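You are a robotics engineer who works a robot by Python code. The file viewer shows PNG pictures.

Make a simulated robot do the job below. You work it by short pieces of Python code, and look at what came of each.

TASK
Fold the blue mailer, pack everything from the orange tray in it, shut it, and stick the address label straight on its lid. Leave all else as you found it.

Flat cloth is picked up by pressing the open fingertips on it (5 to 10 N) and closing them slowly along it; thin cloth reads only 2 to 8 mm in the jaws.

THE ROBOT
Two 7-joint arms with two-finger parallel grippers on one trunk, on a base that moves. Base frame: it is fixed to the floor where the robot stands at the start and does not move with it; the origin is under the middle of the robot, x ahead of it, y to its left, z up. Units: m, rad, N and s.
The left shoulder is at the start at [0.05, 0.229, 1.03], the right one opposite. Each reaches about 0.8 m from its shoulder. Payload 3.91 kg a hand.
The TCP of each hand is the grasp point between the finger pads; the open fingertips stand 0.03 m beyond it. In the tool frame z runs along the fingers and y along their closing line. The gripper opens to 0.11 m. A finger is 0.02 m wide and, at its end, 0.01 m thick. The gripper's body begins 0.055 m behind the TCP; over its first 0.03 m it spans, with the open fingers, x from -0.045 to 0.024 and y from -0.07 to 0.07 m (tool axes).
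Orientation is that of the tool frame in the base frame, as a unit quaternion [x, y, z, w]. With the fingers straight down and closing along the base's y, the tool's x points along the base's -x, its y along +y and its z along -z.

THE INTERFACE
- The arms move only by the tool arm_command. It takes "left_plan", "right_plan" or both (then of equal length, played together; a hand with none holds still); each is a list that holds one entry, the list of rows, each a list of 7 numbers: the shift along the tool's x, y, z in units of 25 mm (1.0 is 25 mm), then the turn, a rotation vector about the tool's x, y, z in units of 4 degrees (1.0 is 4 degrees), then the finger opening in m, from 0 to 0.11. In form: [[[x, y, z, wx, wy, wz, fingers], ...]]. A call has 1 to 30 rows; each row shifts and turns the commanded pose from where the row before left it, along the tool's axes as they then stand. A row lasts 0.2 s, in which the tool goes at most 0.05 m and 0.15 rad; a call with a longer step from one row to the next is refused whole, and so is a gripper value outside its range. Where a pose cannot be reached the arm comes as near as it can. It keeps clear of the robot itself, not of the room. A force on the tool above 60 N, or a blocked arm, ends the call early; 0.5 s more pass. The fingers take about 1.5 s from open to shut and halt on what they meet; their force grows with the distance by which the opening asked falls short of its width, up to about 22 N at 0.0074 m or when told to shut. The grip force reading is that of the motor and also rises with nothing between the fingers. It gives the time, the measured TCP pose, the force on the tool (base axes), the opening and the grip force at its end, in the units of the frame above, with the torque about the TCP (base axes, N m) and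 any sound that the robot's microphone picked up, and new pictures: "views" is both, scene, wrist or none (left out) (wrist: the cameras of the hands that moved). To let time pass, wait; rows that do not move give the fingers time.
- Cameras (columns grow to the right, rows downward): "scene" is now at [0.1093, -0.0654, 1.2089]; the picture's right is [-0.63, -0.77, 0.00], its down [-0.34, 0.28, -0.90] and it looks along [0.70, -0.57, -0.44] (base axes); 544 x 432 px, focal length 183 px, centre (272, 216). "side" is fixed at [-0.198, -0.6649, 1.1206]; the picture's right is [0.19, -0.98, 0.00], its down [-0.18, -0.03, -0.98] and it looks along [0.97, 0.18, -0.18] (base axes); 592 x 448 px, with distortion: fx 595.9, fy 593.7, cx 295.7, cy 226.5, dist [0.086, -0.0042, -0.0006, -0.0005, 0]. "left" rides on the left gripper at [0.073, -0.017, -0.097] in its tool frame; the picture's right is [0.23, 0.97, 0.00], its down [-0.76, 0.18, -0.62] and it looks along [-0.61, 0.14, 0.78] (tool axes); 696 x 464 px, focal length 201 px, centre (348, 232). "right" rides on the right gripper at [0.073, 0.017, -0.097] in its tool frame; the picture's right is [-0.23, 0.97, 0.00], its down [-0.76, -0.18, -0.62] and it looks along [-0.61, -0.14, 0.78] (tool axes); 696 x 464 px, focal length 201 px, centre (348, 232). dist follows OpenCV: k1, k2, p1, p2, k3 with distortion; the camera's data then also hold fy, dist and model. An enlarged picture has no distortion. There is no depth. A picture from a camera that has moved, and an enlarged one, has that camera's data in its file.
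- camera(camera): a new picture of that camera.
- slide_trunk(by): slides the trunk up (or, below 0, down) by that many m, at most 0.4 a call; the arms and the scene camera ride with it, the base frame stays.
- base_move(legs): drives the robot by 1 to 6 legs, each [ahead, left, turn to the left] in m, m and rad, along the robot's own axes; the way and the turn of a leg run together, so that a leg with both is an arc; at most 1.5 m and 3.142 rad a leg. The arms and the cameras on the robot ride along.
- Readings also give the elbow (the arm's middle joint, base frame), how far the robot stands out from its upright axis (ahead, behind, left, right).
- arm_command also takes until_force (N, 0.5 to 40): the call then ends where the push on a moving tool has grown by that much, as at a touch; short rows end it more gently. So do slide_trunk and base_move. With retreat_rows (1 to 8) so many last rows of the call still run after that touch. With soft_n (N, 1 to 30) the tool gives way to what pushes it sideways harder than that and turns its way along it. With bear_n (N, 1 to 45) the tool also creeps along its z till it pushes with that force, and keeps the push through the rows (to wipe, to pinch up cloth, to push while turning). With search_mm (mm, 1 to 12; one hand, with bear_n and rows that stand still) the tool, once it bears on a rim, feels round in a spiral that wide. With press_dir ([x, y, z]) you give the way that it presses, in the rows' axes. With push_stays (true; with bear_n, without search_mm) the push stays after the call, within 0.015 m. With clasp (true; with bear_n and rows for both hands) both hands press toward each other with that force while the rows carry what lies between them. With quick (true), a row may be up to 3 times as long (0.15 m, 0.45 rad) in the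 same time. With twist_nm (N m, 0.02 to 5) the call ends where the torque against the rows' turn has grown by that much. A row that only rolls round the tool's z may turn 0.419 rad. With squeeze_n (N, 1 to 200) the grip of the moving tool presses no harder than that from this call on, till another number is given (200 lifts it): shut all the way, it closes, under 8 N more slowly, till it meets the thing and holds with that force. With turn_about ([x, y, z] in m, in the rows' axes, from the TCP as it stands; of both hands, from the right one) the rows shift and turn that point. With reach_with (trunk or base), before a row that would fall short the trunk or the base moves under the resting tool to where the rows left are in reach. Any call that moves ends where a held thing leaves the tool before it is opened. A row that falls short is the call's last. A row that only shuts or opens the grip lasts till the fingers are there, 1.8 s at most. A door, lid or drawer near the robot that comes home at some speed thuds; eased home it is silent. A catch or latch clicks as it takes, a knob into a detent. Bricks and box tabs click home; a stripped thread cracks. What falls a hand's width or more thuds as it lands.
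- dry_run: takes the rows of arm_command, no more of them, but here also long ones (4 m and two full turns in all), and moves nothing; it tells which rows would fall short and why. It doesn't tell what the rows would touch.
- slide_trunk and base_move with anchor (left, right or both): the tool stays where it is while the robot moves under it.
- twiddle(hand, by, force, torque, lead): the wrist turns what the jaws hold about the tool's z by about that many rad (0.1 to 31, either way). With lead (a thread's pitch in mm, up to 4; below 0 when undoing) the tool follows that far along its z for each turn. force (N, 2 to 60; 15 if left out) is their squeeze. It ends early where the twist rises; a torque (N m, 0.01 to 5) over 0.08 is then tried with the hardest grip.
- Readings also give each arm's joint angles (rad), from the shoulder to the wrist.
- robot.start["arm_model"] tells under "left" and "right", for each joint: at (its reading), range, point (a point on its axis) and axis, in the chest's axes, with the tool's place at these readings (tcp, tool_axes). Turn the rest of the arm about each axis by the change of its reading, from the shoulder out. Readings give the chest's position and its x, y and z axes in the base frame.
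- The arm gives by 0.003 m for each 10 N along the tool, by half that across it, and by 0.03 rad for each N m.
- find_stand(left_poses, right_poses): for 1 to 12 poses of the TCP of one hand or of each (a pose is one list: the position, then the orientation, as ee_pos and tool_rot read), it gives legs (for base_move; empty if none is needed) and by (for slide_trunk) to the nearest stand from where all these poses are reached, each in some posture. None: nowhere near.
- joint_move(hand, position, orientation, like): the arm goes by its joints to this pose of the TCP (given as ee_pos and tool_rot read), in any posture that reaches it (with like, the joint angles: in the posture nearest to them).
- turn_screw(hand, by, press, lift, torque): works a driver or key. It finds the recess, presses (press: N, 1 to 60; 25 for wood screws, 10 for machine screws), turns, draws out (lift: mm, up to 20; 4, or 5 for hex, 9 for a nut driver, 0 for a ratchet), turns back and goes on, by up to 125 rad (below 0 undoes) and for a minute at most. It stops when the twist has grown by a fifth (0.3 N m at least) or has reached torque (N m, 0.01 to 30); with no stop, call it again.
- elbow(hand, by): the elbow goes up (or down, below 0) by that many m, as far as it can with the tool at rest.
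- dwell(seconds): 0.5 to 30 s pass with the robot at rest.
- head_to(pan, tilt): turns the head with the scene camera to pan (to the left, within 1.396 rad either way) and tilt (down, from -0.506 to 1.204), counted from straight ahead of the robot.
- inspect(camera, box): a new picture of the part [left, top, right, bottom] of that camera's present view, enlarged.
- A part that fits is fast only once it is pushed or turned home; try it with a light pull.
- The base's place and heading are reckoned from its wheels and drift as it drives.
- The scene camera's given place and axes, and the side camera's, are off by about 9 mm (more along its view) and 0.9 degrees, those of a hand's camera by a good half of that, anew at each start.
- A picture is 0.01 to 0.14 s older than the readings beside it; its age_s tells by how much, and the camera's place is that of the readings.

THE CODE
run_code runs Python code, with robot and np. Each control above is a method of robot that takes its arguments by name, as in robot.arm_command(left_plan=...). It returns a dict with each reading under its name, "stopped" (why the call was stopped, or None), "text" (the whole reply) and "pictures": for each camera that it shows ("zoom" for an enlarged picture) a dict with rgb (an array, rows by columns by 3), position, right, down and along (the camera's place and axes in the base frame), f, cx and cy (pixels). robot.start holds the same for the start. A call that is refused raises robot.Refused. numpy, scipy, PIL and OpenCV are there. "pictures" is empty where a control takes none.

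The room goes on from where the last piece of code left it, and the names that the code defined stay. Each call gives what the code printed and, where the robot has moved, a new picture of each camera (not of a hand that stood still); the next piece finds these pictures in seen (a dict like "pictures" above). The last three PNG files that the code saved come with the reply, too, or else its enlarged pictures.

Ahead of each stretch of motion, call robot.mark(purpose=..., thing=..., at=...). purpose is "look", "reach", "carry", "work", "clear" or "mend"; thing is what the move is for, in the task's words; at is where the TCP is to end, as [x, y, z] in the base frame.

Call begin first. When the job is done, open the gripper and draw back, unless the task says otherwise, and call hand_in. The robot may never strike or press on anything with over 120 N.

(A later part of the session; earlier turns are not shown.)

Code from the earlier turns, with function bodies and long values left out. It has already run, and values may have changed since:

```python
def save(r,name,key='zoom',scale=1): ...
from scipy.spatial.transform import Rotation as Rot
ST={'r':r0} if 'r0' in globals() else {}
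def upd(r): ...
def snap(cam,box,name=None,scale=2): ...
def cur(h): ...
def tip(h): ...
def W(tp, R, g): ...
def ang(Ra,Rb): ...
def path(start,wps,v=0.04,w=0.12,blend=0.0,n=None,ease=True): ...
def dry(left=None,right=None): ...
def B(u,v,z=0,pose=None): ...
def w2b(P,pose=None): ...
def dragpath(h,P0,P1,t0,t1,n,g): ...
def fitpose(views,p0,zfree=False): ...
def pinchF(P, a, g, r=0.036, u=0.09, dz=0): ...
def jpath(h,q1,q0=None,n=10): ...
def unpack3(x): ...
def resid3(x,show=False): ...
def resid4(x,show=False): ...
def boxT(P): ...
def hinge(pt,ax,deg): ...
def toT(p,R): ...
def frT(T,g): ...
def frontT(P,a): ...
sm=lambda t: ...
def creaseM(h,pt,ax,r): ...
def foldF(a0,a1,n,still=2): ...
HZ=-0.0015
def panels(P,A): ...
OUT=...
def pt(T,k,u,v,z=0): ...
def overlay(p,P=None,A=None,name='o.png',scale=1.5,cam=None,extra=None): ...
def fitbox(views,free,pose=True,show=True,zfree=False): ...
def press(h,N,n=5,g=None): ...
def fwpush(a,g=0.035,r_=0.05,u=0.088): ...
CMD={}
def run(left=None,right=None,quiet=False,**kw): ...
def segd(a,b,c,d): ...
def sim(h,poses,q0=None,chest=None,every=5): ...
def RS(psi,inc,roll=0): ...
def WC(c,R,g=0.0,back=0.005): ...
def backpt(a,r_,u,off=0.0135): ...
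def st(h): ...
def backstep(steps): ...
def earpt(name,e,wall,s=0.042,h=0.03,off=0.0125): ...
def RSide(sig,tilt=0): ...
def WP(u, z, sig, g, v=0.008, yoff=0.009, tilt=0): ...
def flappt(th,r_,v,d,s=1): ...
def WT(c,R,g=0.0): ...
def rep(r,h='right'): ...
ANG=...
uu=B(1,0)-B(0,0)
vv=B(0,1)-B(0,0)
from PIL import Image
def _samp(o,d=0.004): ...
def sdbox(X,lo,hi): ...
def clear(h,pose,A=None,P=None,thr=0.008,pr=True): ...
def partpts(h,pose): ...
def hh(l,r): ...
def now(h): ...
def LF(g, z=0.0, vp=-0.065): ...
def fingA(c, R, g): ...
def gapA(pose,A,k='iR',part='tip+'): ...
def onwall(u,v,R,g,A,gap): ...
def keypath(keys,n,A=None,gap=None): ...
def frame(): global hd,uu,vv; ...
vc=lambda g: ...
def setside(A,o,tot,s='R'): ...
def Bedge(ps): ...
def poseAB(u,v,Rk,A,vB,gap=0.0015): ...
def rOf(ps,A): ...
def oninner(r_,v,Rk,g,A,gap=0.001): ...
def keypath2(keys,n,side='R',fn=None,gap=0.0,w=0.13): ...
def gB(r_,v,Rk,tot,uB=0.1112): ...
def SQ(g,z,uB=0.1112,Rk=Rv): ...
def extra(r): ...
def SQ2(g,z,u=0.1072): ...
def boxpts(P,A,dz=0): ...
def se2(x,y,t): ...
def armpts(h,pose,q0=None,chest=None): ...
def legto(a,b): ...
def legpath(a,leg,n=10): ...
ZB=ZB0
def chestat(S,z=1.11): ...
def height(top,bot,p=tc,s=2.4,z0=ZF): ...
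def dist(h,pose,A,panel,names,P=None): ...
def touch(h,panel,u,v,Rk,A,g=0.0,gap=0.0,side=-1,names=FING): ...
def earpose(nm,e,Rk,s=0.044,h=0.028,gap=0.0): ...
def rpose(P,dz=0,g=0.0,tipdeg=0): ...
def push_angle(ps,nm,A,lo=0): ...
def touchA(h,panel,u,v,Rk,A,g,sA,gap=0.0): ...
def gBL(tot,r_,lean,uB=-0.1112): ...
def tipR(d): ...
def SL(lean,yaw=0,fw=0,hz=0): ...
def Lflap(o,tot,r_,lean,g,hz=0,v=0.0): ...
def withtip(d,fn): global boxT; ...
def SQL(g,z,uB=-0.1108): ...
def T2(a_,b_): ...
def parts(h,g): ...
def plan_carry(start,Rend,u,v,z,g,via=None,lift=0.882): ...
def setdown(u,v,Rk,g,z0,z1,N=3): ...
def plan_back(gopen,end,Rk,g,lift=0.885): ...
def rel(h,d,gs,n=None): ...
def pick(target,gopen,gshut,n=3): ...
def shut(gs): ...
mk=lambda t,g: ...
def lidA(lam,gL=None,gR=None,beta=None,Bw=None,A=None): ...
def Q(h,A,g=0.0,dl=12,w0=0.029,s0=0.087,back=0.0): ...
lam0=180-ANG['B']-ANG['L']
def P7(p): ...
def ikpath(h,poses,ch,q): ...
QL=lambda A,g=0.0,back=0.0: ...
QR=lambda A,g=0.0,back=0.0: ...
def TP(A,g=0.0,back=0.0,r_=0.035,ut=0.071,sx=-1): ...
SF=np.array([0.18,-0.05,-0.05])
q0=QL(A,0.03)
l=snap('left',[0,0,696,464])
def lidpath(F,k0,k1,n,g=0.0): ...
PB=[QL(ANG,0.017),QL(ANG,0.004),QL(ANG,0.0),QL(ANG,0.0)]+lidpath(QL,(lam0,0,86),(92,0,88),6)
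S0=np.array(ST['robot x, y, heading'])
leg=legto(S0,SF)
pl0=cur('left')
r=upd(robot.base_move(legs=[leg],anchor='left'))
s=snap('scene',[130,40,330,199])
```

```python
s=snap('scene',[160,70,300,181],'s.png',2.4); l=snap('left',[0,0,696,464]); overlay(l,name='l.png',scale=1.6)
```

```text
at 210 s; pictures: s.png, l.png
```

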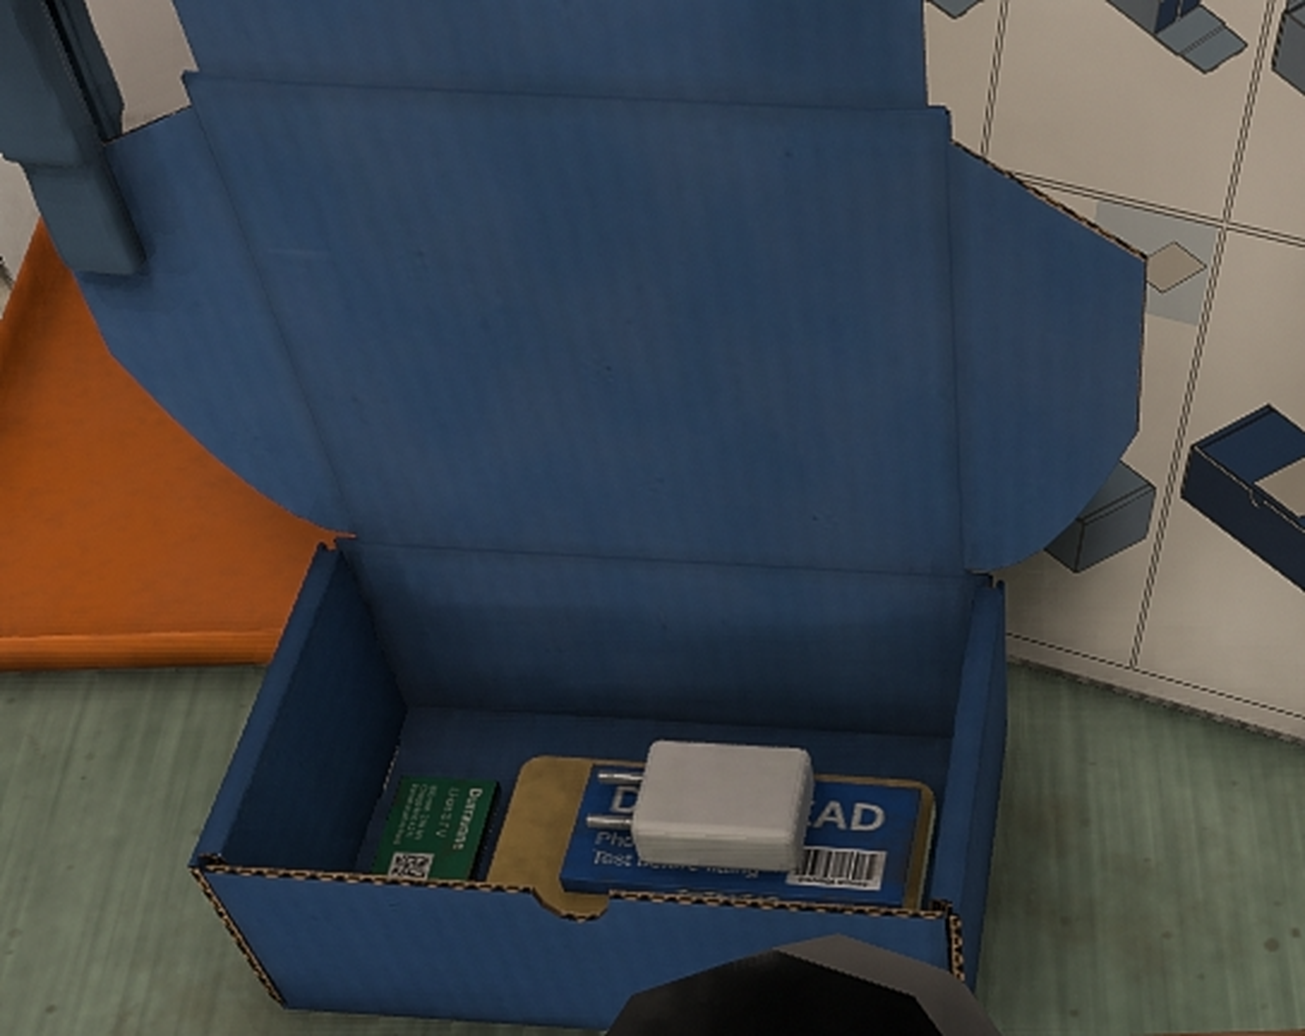

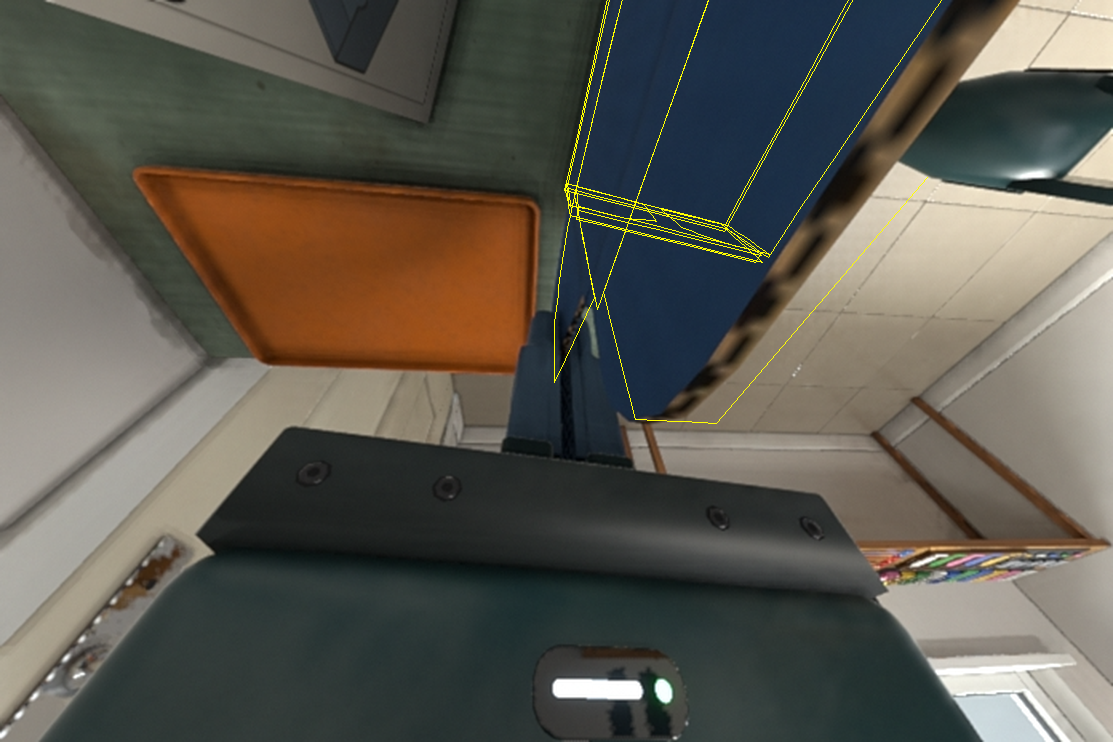

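```python
V=[(s,2.4,[(('L',-.0985,.262,0),(184,73)),(('L',.0985,.262,0),(948,111)),(('dR',.1513,.235,0),(1145,261)),(('dR',.1513,.187,0),(1137,428)),(('dL',-.1513,.187,0),(111,353)),(('L',-.0985,.134,0),(354,536)),(('L',.0985,.134,0),(968,570)),
   (('base',-.1095,-.068,-.003),(283,1008)),(('base',-.1007,.0665,0),(407,707)),(('F',-.106,-.130,-.0015),(208,869)),(('F',.106,-.13,-.0015),(943,914)),(('oL',-.1715,-.068,-.003),(191,864)),(('oR',.1715,-.068,-.003),(960,915)),(('oR',.1715,.068,-.003),(1003,581)),(('oL',-.1715,.068,-.003),(320,545))])]
P2,A2=fitbox(V,['L','B','F','oL','oR','dR'])
print(w2b([*P2[:2],ZB]),180-A2['B']-A2['L'])
BP=P2; ANG.update(A2); frame()
T=panels(BP,ANG)['dL']; print('left tips in flap frame',(np.linalg.inv(T)@[*tip('left'),1])[:3]-[-0.0985,0.131,HZ],np.degrees(Rot.from_matrix(QL(ANG)[1].T@cur('left')[1]).as_rotvec()))
```

```text
pose [ 0.6813  0.0452 -0.1234] -7.1 dz -0.2054 {'L': np.float64(-0.4), 'B': np.float64(87.6), 'F': np.float64(89.8), 'oL': np.float64(90.2), 'oR': np.float64(90.3), 'dR': np.float64(11.6)} res mm [-1.8  0.2  0.2 -0.9  0.2 -1.8 -0.1  2.   1.3  2.6 -0.1 -0.3 -0.3 -0.4 -0.2  0.3  1.8 -1.9 -0.8 -0.3  0.4  0.1 -0.3  0.5 -0.3 -0.5  0.2  0.7  0.2  0.2]
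[-0.0017  0.0022  0.    ] 92.7824607952566
left tips in flap frame [-0.0354  0.0867  0.0038] [0.4843 0.0953 0.6657]
at 210 s; pictures: none, as the robot has not moved
```

```python
BP[:2]-=vv[:2]*0.003; frame()
q0=QR(ANG,0.028); Rq=q0[1]; tq=q0[0]+0.03*Rq[:,2]; print(w2b(tq))
s0_=st('right'); ew=panels(BP,ANG)['dR'][:3,0]
wl=[W(tq+ew*0.05-Rq[:,2]*0.025,Rq,0.028),W(tq+ew*0.018-Rq[:,2]*0.01,Rq,0.028),q0]
PB=path(s0_,wl,v=0.032,blend=0.012)
for i,ps in enumerate(PB):
    c_=clear('right',ps,pr=False,thr=0.016)
    if c_: print(i,c_)
q=sim('right',PB,every=4); print(min(hh(now('left'),ps)[0] for ps in PB))
robot.mark(purpose='reach',thing="blue mailer: the lid's right dust flap",at=list(map(float,q0[0])))
r=run(right=PB,quiet=True); rep(r)
rr=snap('right',[150,50,550,317]); overlay(rr,name='r.png',scale=1.7)
```

```text
[0.1308 0.0682 0.1477]
6 {'tip+/dR': 15.8, 'tip-/dR': 15.8}
7 {'tip+/dR': 12.5, 'tip-/dR': 12.5}
8 {'back/T': 15.8, 'tip+/dR': 12.5, 'mid+/dR': 13.5, 'tip-/dR': 12.5, 'mid-/dR': 13.5}
0 e0.000 [ 1.92  0.72 -1.63  1.94  1.9  -1.63 -0.43] el [ 0.44 -0.48  1.19] wr [ 0.57 -0.21  1.22]
4 e0.000 [ 1.81  0.53 -1.64  1.52  1.88 -1.47 -0.39] el [ 0.48 -0.44  1.17] wr [ 0.67 -0.21  1.2 ]
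8 e0.000 [ 1.72  0.28 -1.64  1.21  1.85 -1.38 -0.37] el [ 0.51 -0.37  1.15] wr [ 0.72 -0.15  1.16]
{'cardtop': (np.float64(0.077), 'body', 6)}
0.144
None F uvz [ 0.1 -0.1  0.4] tip [0.1301 0.068  0.1491] w 0.0279 0.1 el [0.5206, -0.3665, 1.1503] q [1.707, 0.286, -1.618, 1.222, 1.824, -1.389, -0.363] {}
at 212 s; pictures: scene, right, side, r.png
```

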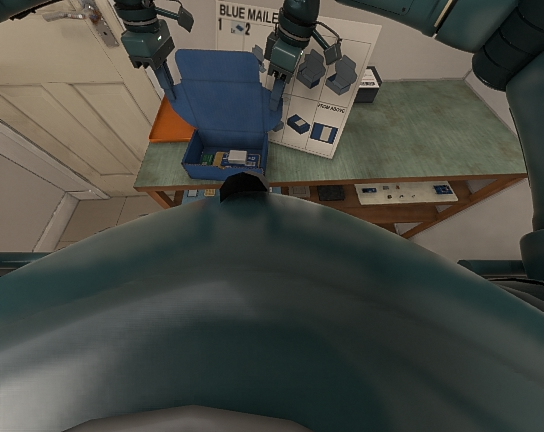

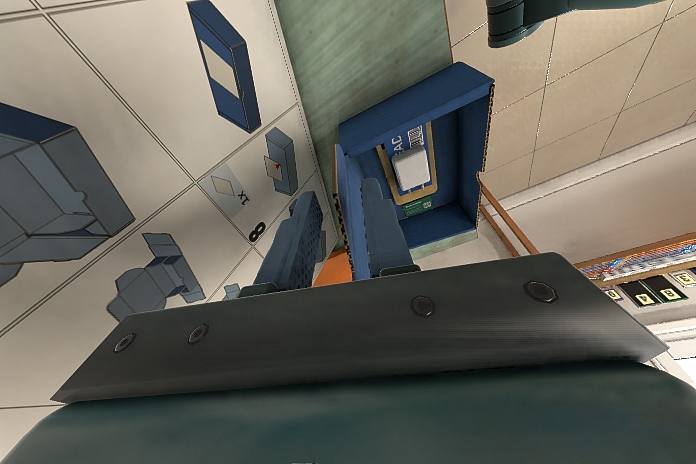

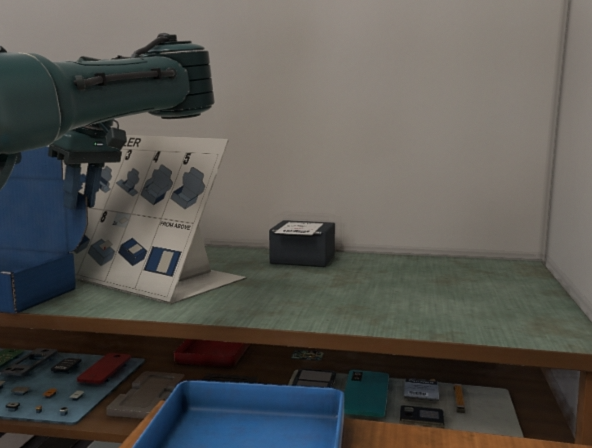

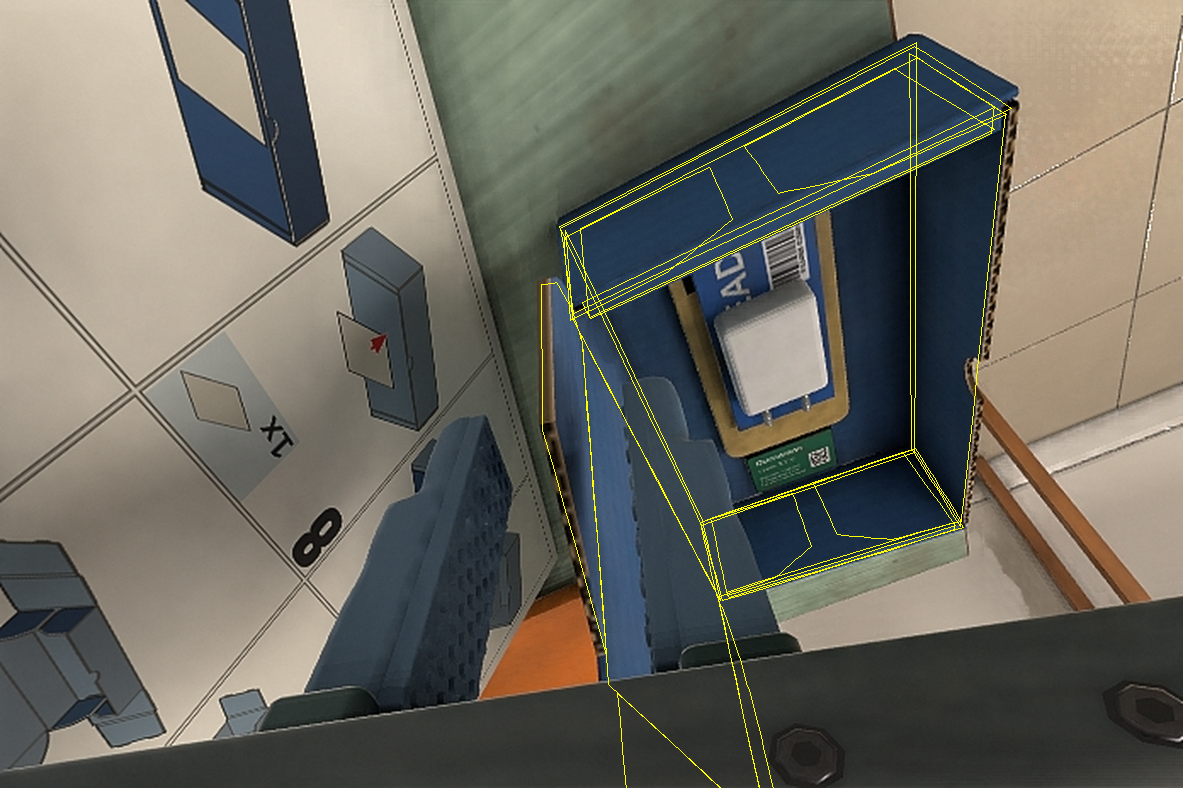

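```python
V=[(rr,1.7,[(('oR',.1715,-.068,-.003),(1019,93)),(('oR',.1075,-.068,-.003),(915,33)),(('oR',.1075,.068,-.003),(558,222)),(('dR',.1513,.235,HZ),(550,428)),(('dR',.1513,.187,HZ),(546,283)),(('F',-.106,-.13,HZ),(966,524))])]
P2,A2=fitbox(V,['L']); print(w2b([*P2[:2],ZB]),np.degrees(P2[2]-BP[2]))
dR_=(panels(P2,A2)['dR']@[0.0985,0.217,HZ,1]-panels(BP,ANG)['dR']@[0.0985,0.217,HZ,1])[:3]; print('crease shift',dR_@uu,dR_@vv,dR_[2])
def sched(keys,ns):
    out=[]
    for a_,b_,n in zip(keys[:-1],keys[1:],ns):
        out+=[np.array(a_)+(np.array(b_)-a_)*(i/n) for i in range(1,n+1)]
    return out
lam=180-ANG['B']-ANG['L']
K1=sched([(lam,0,11.6,87.6),(lam-0.2,3,14,87.6),(88,93,93,88),(85,98,98,88.3)],[1,12,1])
GL=np.linalg.inv(panels(BP,ANG)['dL'])@toT(*cur('left'))
def poseL(k): return frT(panels(BP,lidA(k[0],k[1],k[2],Bw=k[3]))['dL']@GL,0.0)
def poseR(k,g=0.0):
    p,R,_=QR(lidA(k[0],k[1],k[2],Bw=k[3])); return (p+uu*(dR_@uu),R,g)
K2=sched([K1[-1],(78,98,98,88.6),(43,96,96,89),(39,93,93,89)],[1,6,1])
for k in (K1+K2)[::3]:
    A=lidA(k[0],k[1],k[2],Bw=k[3]); l_,r_=poseL(k),poseR(k)
    print(k.round(0),{a:b for a,b in clear('left',(l_[0],l_[1],.003),A,pr=False,thr=0.008).items() if '/dL' not in a},{a:b for a,b in clear('right',(r_[0],r_[1],.003),A,pr=False,thr=0.008).items() if '/dR' not in a},hh(l_,r_)[0])
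r=dry(left=[poseL(k) for k in K1+K2],right=[poseR(k) for k in K1+K2])
```

```text
pose [ 0.6769  0.0461 -0.1199] -6.9 dz 0.0 {'L': np.float64(0.8)} res mm [-0.8  0.5  0.1  0.   0.7 -1.2  0.2 -0.2 -0.5  0.1  0.3 -0.2]
[-0.0004 -0.0015  0.    ] 0.20079692153660228
crease shift -0.000663472973436736 -0.0029537659904523244 6.794572196133775e-05
[93.  3. 14. 88.] {} {} 0.143
[91. 26. 34. 88.] {} {} 0.145
[90. 48. 54. 88.] {} {} 0.14
[89. 70. 73. 88.] {} {} 0.109
[88. 93. 93. 88.] {'body/T': 4.5} {} 0.085
[72. 98. 98. 89.] {'body/T': 0.1} {'back/T': 6.1} 0.076
[55. 97. 97. 89.] {'body/T': 1.0} {'back/T': 6.7} 0.078
[39. 93. 93. 89.] {'body/T': 4.5} {} 0.085
every row is in reach
at 212 s; pictures: scene, side
```

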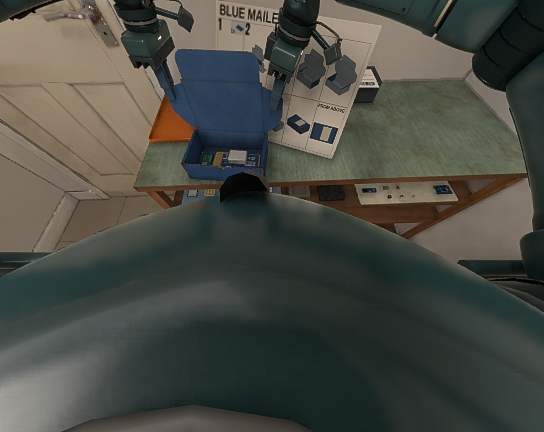

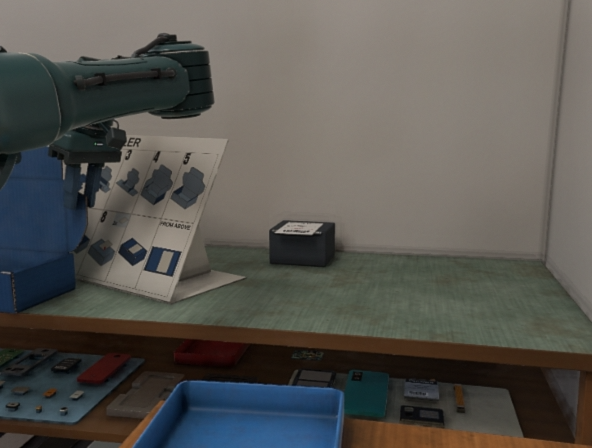

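```python
import inspect as _i
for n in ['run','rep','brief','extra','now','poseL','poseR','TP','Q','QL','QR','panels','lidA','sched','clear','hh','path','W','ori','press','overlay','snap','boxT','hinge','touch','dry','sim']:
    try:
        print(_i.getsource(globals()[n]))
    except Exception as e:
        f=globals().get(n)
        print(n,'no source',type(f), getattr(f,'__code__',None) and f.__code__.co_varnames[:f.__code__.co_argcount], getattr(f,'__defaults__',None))
print(ANG,BP)
for k in K1+K2: print({a:round(float(b),1) for a,b in k.items()} if isinstance(k,dict) else k)
```

```text
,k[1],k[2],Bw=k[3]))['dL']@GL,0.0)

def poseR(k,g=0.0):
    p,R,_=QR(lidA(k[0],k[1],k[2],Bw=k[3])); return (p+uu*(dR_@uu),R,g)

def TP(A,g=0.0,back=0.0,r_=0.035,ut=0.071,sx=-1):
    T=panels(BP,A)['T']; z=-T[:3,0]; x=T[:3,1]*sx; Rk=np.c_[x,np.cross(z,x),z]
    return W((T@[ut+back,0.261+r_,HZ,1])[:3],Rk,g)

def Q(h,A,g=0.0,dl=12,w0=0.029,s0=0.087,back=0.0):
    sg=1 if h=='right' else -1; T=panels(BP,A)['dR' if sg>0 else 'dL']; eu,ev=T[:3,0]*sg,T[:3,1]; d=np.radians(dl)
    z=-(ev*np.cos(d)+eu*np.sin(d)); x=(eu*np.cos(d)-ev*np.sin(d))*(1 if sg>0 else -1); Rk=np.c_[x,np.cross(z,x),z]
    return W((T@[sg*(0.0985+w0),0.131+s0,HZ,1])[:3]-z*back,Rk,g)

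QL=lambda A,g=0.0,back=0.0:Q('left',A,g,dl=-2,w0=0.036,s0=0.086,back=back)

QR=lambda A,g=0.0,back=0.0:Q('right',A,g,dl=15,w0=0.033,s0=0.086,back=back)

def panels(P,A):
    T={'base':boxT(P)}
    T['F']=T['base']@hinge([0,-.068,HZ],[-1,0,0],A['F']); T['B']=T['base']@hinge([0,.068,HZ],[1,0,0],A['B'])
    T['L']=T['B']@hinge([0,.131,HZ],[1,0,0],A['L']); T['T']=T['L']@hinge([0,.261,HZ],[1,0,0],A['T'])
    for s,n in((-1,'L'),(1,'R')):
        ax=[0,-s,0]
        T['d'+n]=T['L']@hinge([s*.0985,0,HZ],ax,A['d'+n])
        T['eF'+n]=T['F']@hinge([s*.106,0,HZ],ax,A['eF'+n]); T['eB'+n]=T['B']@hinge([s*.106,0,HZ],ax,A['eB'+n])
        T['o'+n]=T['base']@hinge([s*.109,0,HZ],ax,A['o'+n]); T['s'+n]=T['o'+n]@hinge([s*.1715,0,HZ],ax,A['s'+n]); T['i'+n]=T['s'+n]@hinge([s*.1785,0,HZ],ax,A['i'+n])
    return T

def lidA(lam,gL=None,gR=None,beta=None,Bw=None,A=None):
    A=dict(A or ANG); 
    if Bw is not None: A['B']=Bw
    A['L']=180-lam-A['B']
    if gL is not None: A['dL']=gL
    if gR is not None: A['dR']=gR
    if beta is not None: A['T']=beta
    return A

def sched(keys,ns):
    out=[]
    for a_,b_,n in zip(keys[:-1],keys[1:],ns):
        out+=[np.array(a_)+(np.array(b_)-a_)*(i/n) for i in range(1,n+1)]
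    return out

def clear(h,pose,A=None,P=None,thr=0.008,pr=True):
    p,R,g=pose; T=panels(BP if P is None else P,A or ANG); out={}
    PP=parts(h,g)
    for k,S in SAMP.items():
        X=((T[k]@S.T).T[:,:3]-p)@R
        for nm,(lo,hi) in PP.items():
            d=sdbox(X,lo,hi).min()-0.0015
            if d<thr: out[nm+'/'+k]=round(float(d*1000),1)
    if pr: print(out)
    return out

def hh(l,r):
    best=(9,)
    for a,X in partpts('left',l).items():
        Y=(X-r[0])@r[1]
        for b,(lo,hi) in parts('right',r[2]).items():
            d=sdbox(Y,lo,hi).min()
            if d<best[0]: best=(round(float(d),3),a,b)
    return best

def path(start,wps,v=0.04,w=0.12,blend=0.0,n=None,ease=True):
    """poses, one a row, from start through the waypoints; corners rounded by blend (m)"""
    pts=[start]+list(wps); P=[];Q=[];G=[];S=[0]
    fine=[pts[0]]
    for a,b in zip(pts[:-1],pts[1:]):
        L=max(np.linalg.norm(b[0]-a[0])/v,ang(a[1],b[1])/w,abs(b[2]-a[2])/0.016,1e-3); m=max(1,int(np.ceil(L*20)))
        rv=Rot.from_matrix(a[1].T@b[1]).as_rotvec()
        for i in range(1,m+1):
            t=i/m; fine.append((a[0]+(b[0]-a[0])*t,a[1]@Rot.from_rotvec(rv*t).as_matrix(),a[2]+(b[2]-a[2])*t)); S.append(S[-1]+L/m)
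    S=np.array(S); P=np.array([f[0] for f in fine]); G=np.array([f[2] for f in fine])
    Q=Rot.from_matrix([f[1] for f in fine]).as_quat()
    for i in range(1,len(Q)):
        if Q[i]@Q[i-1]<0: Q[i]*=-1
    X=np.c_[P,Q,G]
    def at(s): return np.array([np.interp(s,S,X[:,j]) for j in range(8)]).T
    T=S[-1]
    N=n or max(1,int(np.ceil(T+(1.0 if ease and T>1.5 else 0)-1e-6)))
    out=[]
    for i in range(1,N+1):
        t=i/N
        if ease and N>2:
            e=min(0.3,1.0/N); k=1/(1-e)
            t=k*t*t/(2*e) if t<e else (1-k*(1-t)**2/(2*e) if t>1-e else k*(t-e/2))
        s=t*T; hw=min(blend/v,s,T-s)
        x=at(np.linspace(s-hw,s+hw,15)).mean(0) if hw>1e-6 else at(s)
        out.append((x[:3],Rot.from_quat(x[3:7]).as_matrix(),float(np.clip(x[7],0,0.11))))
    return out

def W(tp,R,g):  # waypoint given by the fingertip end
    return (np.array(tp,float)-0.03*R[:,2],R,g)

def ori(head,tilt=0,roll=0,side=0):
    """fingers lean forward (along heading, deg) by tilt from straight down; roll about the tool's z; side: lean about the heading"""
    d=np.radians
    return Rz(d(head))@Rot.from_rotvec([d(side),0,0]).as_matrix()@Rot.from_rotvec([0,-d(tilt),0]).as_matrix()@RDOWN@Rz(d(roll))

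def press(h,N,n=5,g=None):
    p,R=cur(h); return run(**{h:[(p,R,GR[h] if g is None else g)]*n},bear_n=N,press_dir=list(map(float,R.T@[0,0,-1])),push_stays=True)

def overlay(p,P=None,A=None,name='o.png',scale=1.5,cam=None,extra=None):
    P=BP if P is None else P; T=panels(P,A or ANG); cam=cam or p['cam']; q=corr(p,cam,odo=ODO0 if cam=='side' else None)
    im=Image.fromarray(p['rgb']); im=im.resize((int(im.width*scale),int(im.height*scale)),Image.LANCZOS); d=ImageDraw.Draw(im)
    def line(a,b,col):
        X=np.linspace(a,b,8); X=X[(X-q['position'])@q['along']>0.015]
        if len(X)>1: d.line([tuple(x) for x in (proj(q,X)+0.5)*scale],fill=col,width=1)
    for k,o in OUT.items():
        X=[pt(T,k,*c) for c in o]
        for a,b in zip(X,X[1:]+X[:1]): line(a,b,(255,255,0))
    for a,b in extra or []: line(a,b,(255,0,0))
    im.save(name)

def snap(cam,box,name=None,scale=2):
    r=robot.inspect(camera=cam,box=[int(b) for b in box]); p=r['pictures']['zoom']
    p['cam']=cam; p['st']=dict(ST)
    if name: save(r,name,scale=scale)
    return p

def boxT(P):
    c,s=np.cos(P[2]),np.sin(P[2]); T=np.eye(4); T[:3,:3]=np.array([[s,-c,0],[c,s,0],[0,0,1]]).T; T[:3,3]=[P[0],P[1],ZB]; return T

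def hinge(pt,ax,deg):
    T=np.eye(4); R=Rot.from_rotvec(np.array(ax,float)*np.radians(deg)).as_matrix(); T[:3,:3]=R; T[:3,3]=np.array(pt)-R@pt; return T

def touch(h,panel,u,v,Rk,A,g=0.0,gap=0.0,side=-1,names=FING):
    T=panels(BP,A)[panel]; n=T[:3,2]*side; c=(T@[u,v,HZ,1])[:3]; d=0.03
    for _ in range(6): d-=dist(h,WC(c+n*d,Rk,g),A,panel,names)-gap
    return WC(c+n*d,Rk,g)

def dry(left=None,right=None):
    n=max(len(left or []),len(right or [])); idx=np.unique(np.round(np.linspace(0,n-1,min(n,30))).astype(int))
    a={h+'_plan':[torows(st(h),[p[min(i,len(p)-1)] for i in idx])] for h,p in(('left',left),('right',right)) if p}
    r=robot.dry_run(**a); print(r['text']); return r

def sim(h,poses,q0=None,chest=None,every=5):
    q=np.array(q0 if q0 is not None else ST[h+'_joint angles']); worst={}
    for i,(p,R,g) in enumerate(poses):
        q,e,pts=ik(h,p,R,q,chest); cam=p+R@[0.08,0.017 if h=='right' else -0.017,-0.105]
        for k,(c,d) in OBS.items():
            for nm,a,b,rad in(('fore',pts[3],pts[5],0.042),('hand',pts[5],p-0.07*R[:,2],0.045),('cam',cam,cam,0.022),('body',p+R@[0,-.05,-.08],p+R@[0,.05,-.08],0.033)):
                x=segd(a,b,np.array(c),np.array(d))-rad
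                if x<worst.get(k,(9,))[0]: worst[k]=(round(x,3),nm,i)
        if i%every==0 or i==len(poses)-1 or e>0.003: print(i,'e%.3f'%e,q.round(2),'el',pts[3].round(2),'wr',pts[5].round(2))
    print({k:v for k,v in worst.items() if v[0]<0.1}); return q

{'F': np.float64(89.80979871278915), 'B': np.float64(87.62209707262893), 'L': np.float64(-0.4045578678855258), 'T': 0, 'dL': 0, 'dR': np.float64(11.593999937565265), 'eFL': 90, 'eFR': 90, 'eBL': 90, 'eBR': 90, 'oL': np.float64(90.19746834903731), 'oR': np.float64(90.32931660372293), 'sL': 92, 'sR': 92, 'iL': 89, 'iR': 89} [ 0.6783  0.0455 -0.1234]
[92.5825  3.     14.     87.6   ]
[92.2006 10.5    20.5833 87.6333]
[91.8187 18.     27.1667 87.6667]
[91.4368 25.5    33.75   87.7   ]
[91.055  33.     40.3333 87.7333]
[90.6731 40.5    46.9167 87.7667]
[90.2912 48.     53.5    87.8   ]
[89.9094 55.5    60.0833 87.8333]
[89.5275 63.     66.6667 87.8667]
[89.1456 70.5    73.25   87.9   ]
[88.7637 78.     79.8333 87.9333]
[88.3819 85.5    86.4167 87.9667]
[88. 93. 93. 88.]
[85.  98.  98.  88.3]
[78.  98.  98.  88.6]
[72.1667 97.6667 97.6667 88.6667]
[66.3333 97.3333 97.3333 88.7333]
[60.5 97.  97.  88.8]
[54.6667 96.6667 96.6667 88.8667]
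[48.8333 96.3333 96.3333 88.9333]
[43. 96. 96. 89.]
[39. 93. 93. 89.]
at 212 s; pictures: none, as the robot has not moved
```

```python
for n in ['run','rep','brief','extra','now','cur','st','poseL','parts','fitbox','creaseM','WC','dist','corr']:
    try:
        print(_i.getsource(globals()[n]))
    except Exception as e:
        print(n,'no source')
print(OUT)
print(now('left'),now('right'))
p=snap('scene',[130,100,430,340]); overlay(p,name='a.png',scale=1.5)
r=robot.camera(camera='side'); save(r,'b.png',scale=1.5)
```

```text
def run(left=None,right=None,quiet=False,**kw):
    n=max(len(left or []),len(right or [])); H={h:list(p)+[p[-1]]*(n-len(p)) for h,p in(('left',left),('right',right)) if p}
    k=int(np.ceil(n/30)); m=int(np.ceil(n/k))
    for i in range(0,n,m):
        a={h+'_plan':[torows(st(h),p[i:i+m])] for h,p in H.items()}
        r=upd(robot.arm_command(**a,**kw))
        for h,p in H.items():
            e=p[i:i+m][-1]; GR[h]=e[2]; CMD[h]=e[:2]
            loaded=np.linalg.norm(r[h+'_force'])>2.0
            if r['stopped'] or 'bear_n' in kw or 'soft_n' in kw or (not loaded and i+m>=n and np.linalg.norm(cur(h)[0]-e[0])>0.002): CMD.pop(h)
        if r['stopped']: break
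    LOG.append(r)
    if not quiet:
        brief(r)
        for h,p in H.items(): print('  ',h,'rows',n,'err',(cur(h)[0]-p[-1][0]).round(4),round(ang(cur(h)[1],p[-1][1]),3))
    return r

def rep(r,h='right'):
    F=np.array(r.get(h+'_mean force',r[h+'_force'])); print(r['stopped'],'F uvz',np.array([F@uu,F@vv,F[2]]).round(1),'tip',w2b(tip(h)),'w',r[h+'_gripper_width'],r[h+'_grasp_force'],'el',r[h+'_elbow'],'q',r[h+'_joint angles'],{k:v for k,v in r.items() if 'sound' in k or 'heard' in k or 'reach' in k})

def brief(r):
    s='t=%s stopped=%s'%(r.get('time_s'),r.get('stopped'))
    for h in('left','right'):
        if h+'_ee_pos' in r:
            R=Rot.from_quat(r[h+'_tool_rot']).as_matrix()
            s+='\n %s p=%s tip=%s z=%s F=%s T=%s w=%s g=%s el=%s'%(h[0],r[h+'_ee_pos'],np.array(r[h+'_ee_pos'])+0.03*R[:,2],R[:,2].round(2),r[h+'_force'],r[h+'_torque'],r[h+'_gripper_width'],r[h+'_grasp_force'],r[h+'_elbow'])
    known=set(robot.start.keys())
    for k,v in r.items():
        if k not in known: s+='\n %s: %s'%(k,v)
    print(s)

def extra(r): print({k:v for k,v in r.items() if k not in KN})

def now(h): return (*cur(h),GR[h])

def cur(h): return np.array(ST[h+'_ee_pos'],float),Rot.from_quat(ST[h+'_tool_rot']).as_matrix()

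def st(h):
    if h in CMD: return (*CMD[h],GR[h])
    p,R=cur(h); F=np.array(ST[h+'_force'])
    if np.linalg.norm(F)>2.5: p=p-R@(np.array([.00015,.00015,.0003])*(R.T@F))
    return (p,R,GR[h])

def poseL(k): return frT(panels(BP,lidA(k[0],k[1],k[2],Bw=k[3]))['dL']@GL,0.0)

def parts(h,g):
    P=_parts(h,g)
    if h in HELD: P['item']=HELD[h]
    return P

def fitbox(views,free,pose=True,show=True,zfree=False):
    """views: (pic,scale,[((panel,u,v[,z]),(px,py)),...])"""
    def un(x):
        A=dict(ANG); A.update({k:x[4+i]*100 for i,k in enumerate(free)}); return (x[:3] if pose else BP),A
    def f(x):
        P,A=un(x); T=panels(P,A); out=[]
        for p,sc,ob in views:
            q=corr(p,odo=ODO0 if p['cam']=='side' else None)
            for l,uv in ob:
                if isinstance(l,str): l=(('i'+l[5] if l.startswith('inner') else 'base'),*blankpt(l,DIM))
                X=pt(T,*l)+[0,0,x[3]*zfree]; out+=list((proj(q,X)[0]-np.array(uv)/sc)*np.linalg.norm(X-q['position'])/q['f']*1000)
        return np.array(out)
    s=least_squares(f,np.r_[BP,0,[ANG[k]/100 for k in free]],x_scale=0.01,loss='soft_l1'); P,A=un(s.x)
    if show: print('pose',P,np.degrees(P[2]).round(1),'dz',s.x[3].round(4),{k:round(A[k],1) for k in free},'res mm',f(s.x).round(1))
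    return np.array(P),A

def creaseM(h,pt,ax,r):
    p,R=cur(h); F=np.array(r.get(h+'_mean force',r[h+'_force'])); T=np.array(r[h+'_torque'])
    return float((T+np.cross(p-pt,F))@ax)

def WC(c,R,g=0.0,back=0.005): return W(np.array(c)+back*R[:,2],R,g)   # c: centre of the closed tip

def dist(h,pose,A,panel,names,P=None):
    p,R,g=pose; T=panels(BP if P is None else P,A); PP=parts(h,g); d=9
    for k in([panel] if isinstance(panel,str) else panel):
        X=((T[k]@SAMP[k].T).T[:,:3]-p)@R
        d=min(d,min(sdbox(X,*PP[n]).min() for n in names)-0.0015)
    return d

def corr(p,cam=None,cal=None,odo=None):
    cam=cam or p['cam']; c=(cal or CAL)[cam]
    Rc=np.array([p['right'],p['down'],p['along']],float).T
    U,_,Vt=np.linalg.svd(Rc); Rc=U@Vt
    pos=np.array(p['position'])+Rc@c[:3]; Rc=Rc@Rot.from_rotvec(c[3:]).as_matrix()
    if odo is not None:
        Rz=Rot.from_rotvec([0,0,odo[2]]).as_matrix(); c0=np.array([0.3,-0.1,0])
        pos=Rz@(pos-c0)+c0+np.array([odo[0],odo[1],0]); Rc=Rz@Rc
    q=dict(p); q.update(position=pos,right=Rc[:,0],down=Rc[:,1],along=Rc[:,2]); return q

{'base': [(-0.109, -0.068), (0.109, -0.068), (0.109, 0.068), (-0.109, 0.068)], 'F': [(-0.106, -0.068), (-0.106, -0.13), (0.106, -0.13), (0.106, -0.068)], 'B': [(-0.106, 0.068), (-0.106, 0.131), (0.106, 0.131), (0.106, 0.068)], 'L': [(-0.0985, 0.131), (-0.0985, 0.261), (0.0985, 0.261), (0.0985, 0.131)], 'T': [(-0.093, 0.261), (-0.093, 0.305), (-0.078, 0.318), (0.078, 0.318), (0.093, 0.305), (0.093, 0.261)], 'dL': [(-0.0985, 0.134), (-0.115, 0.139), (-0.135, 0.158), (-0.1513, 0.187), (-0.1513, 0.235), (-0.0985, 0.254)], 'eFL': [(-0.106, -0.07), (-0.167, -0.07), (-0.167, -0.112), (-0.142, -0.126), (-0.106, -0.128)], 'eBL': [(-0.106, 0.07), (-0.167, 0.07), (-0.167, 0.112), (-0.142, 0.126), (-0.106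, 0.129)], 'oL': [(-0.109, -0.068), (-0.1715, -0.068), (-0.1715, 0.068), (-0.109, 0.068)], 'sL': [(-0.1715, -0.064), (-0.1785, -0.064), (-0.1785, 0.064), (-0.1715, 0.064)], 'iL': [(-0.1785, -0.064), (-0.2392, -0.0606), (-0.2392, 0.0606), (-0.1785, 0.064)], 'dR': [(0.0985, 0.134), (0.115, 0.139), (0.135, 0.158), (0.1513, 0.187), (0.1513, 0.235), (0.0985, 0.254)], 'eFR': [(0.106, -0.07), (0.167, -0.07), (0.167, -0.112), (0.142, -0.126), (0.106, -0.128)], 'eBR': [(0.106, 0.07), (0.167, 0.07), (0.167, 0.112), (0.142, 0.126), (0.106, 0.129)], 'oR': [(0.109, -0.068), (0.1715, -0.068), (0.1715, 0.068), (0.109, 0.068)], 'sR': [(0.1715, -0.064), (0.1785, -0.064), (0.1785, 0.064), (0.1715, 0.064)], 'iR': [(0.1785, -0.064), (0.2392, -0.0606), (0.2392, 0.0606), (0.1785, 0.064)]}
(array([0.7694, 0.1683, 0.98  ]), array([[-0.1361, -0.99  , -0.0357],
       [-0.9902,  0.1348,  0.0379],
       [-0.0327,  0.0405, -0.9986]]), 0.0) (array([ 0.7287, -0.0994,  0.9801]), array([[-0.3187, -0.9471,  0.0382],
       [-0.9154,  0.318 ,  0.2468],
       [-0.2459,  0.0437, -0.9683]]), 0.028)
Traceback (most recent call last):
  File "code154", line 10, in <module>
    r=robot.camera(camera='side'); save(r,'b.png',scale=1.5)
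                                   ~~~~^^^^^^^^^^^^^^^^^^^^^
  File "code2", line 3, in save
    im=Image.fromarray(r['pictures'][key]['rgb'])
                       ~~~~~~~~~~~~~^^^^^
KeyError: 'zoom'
at 212 s; pictures: a.png
```

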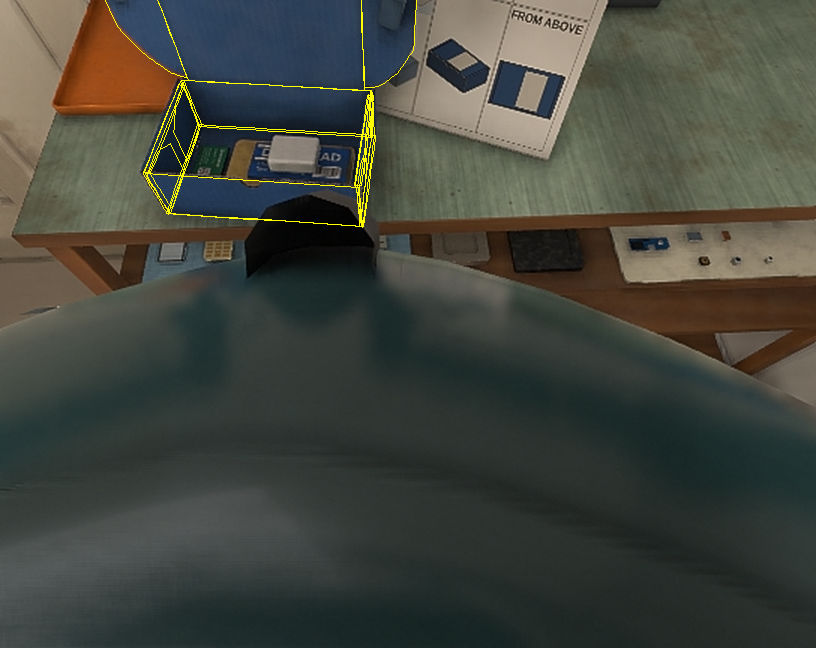

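```python
def pic(cam):
    r=robot.camera(camera=cam); p=r['pictures'][cam]; p['cam']=cam; p['st']=dict(ST); return p
def keep(p,name,scale=1.5):
    im=Image.fromarray(p['rgb']); im.resize((int(im.width*scale),int(im.height*scale)),Image.LANCZOS).save(name)
keep(pic('scene'),'a.png',2); keep(pic('side'),'b.png',1.8); overlay(pic('right'),name='c.png',scale=1.5)
print(dR_, GL)
```

```text
[-0.0028  0.001   0.0001] [[ 0.9994 -0.0119 -0.0332 -0.133 ]
 [-0.0333 -0.0081 -0.9994  0.2477]
 [ 0.0116  0.9999 -0.0084 -0.0005]
 [ 0.      0.      0.      1.    ]]
at 212 s; pictures: a.png, b.png, c.png
```

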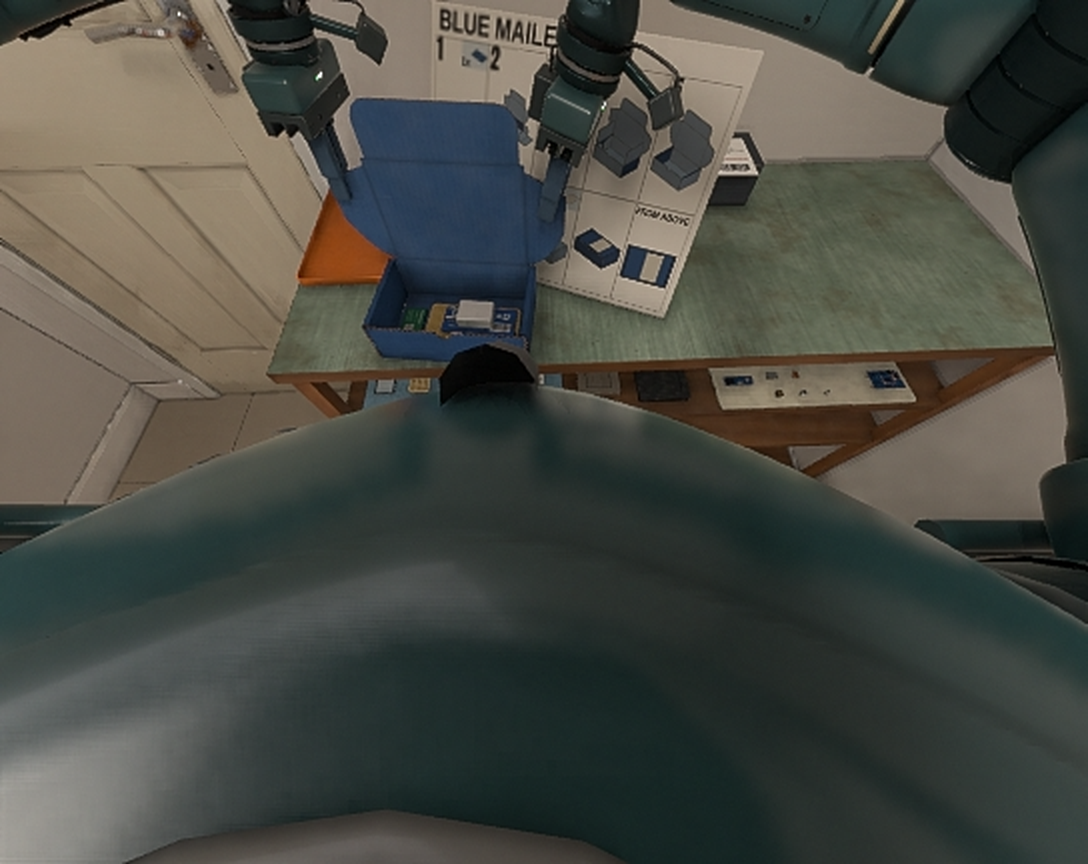

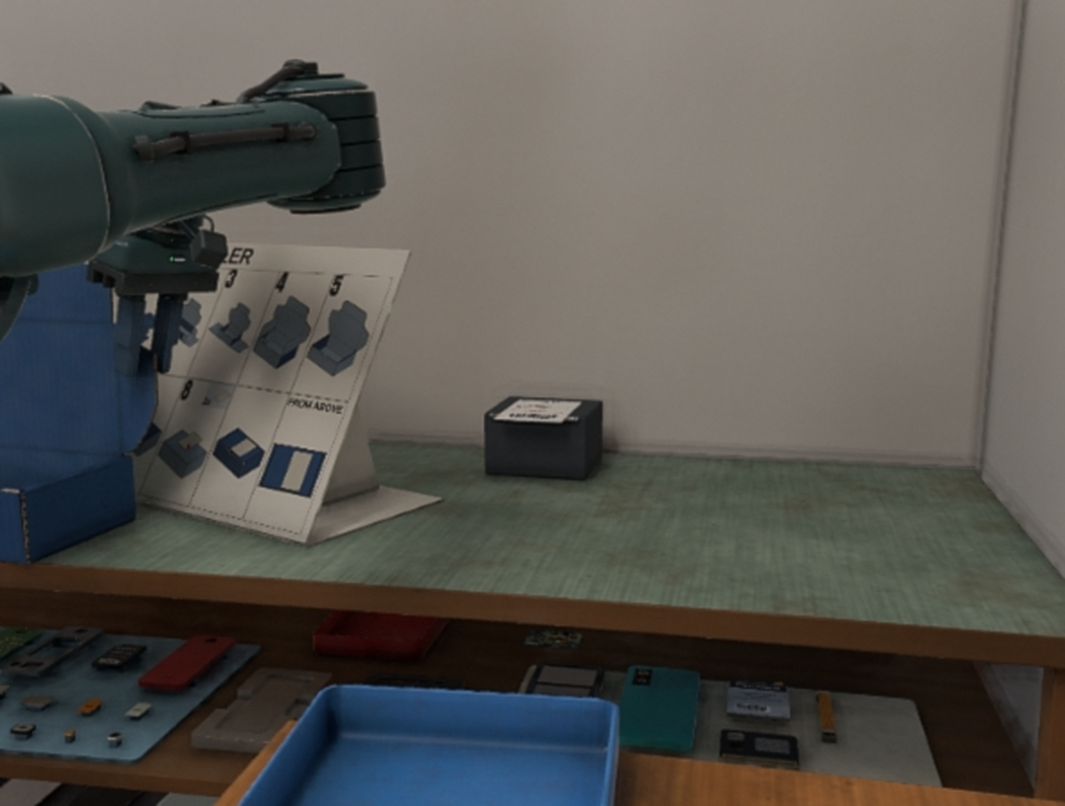

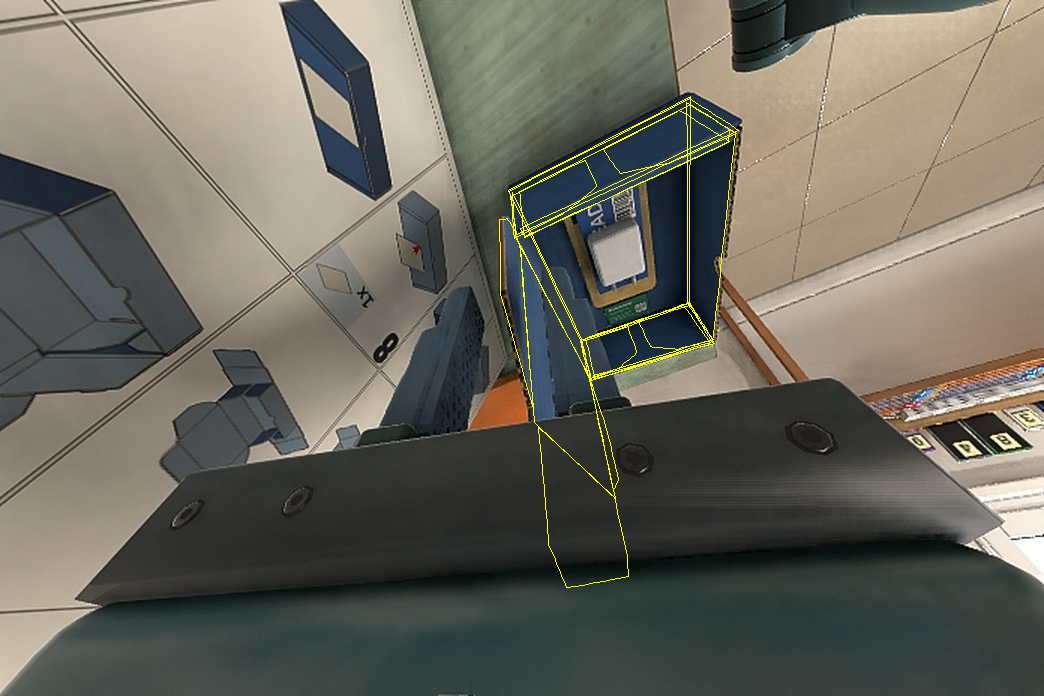

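```python
robot.mark(purpose='work',thing='dust flaps of the blue mailer',at=[float(x) for x in poseR(K1[-1])[0]])
p0=st('right'); l0=st('left')
rr=[(p0[0],p0[1],g) for g in (0.015,0.003,0.0,0.0)]
r=run(left=[l0]*4+[poseL(k) for k in K1[:7]],right=rr+[poseR(k) for k in K1[:7]],views='both')
rep(r,'left'); rep(r,'right')
k=K1[6]; A1=lidA(k[0],k[1],k[2],Bw=k[3])
overlay(snap('scene',[120,20,340,200]),A=A1,name='a.png',scale=1.5); overlay(pic('left'),A=A1,name='b.png'); overlay(pic('right'),A=A1,name='c.png')
```

```text
t=215.4 stopped=None
 l p=[0.7387, 0.1602, 0.9788] tip=[0.7381 0.1611 0.9488] z=[-0.02  0.03 -1.  ] F=[0.3, 2.1, 0.0] T=[0.03, 0.14, -0.02] w=0.0025 g=21.5 el=[0.5027, 0.3315, 1.1742]
 r p=[0.7005, -0.0802, 0.9782] tip=[ 0.7072 -0.0764  0.9492] z=[ 0.22  0.13 -0.97] F=[-0.4, -2.1, -0.4] T=[0.01, -0.07, -0.03] w=0.0021 g=22.4 el=[0.5087, -0.3662, 1.1854]
 left joints allow a turn about the tool's z of: [2.793, -3.316]
 right joints allow a turn about the tool's z of: [2.443, -3.491]
 stops so far: 1
   left rows 11 err [ 0.0012  0.0002 -0.0014] 0.004
   right rows 11 err [-0.0008  0.0001 -0.0003] 0.006
None F uvz [-2.1  0.   0. ] tip [-0.1221  0.0451  0.1469] w 0.0025 21.5 el [0.5027, 0.3315, 1.1742] q [1.85, 0.642, -1.831, 1.325, -1.344, 1.578, -0.169] {}
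None F uvz [ 2.1 -0.1 -0.4] tip [0.1174 0.0437 0.1473] w 0.0021 22.4 el [0.5087, -0.3662, 1.1854] q [1.838, 0.283, -1.761, 1.485, 1.682, -1.267, 0.639] {}
at 215 s; pictures: scene, right, left, side, a.png, b.png, c.png
```

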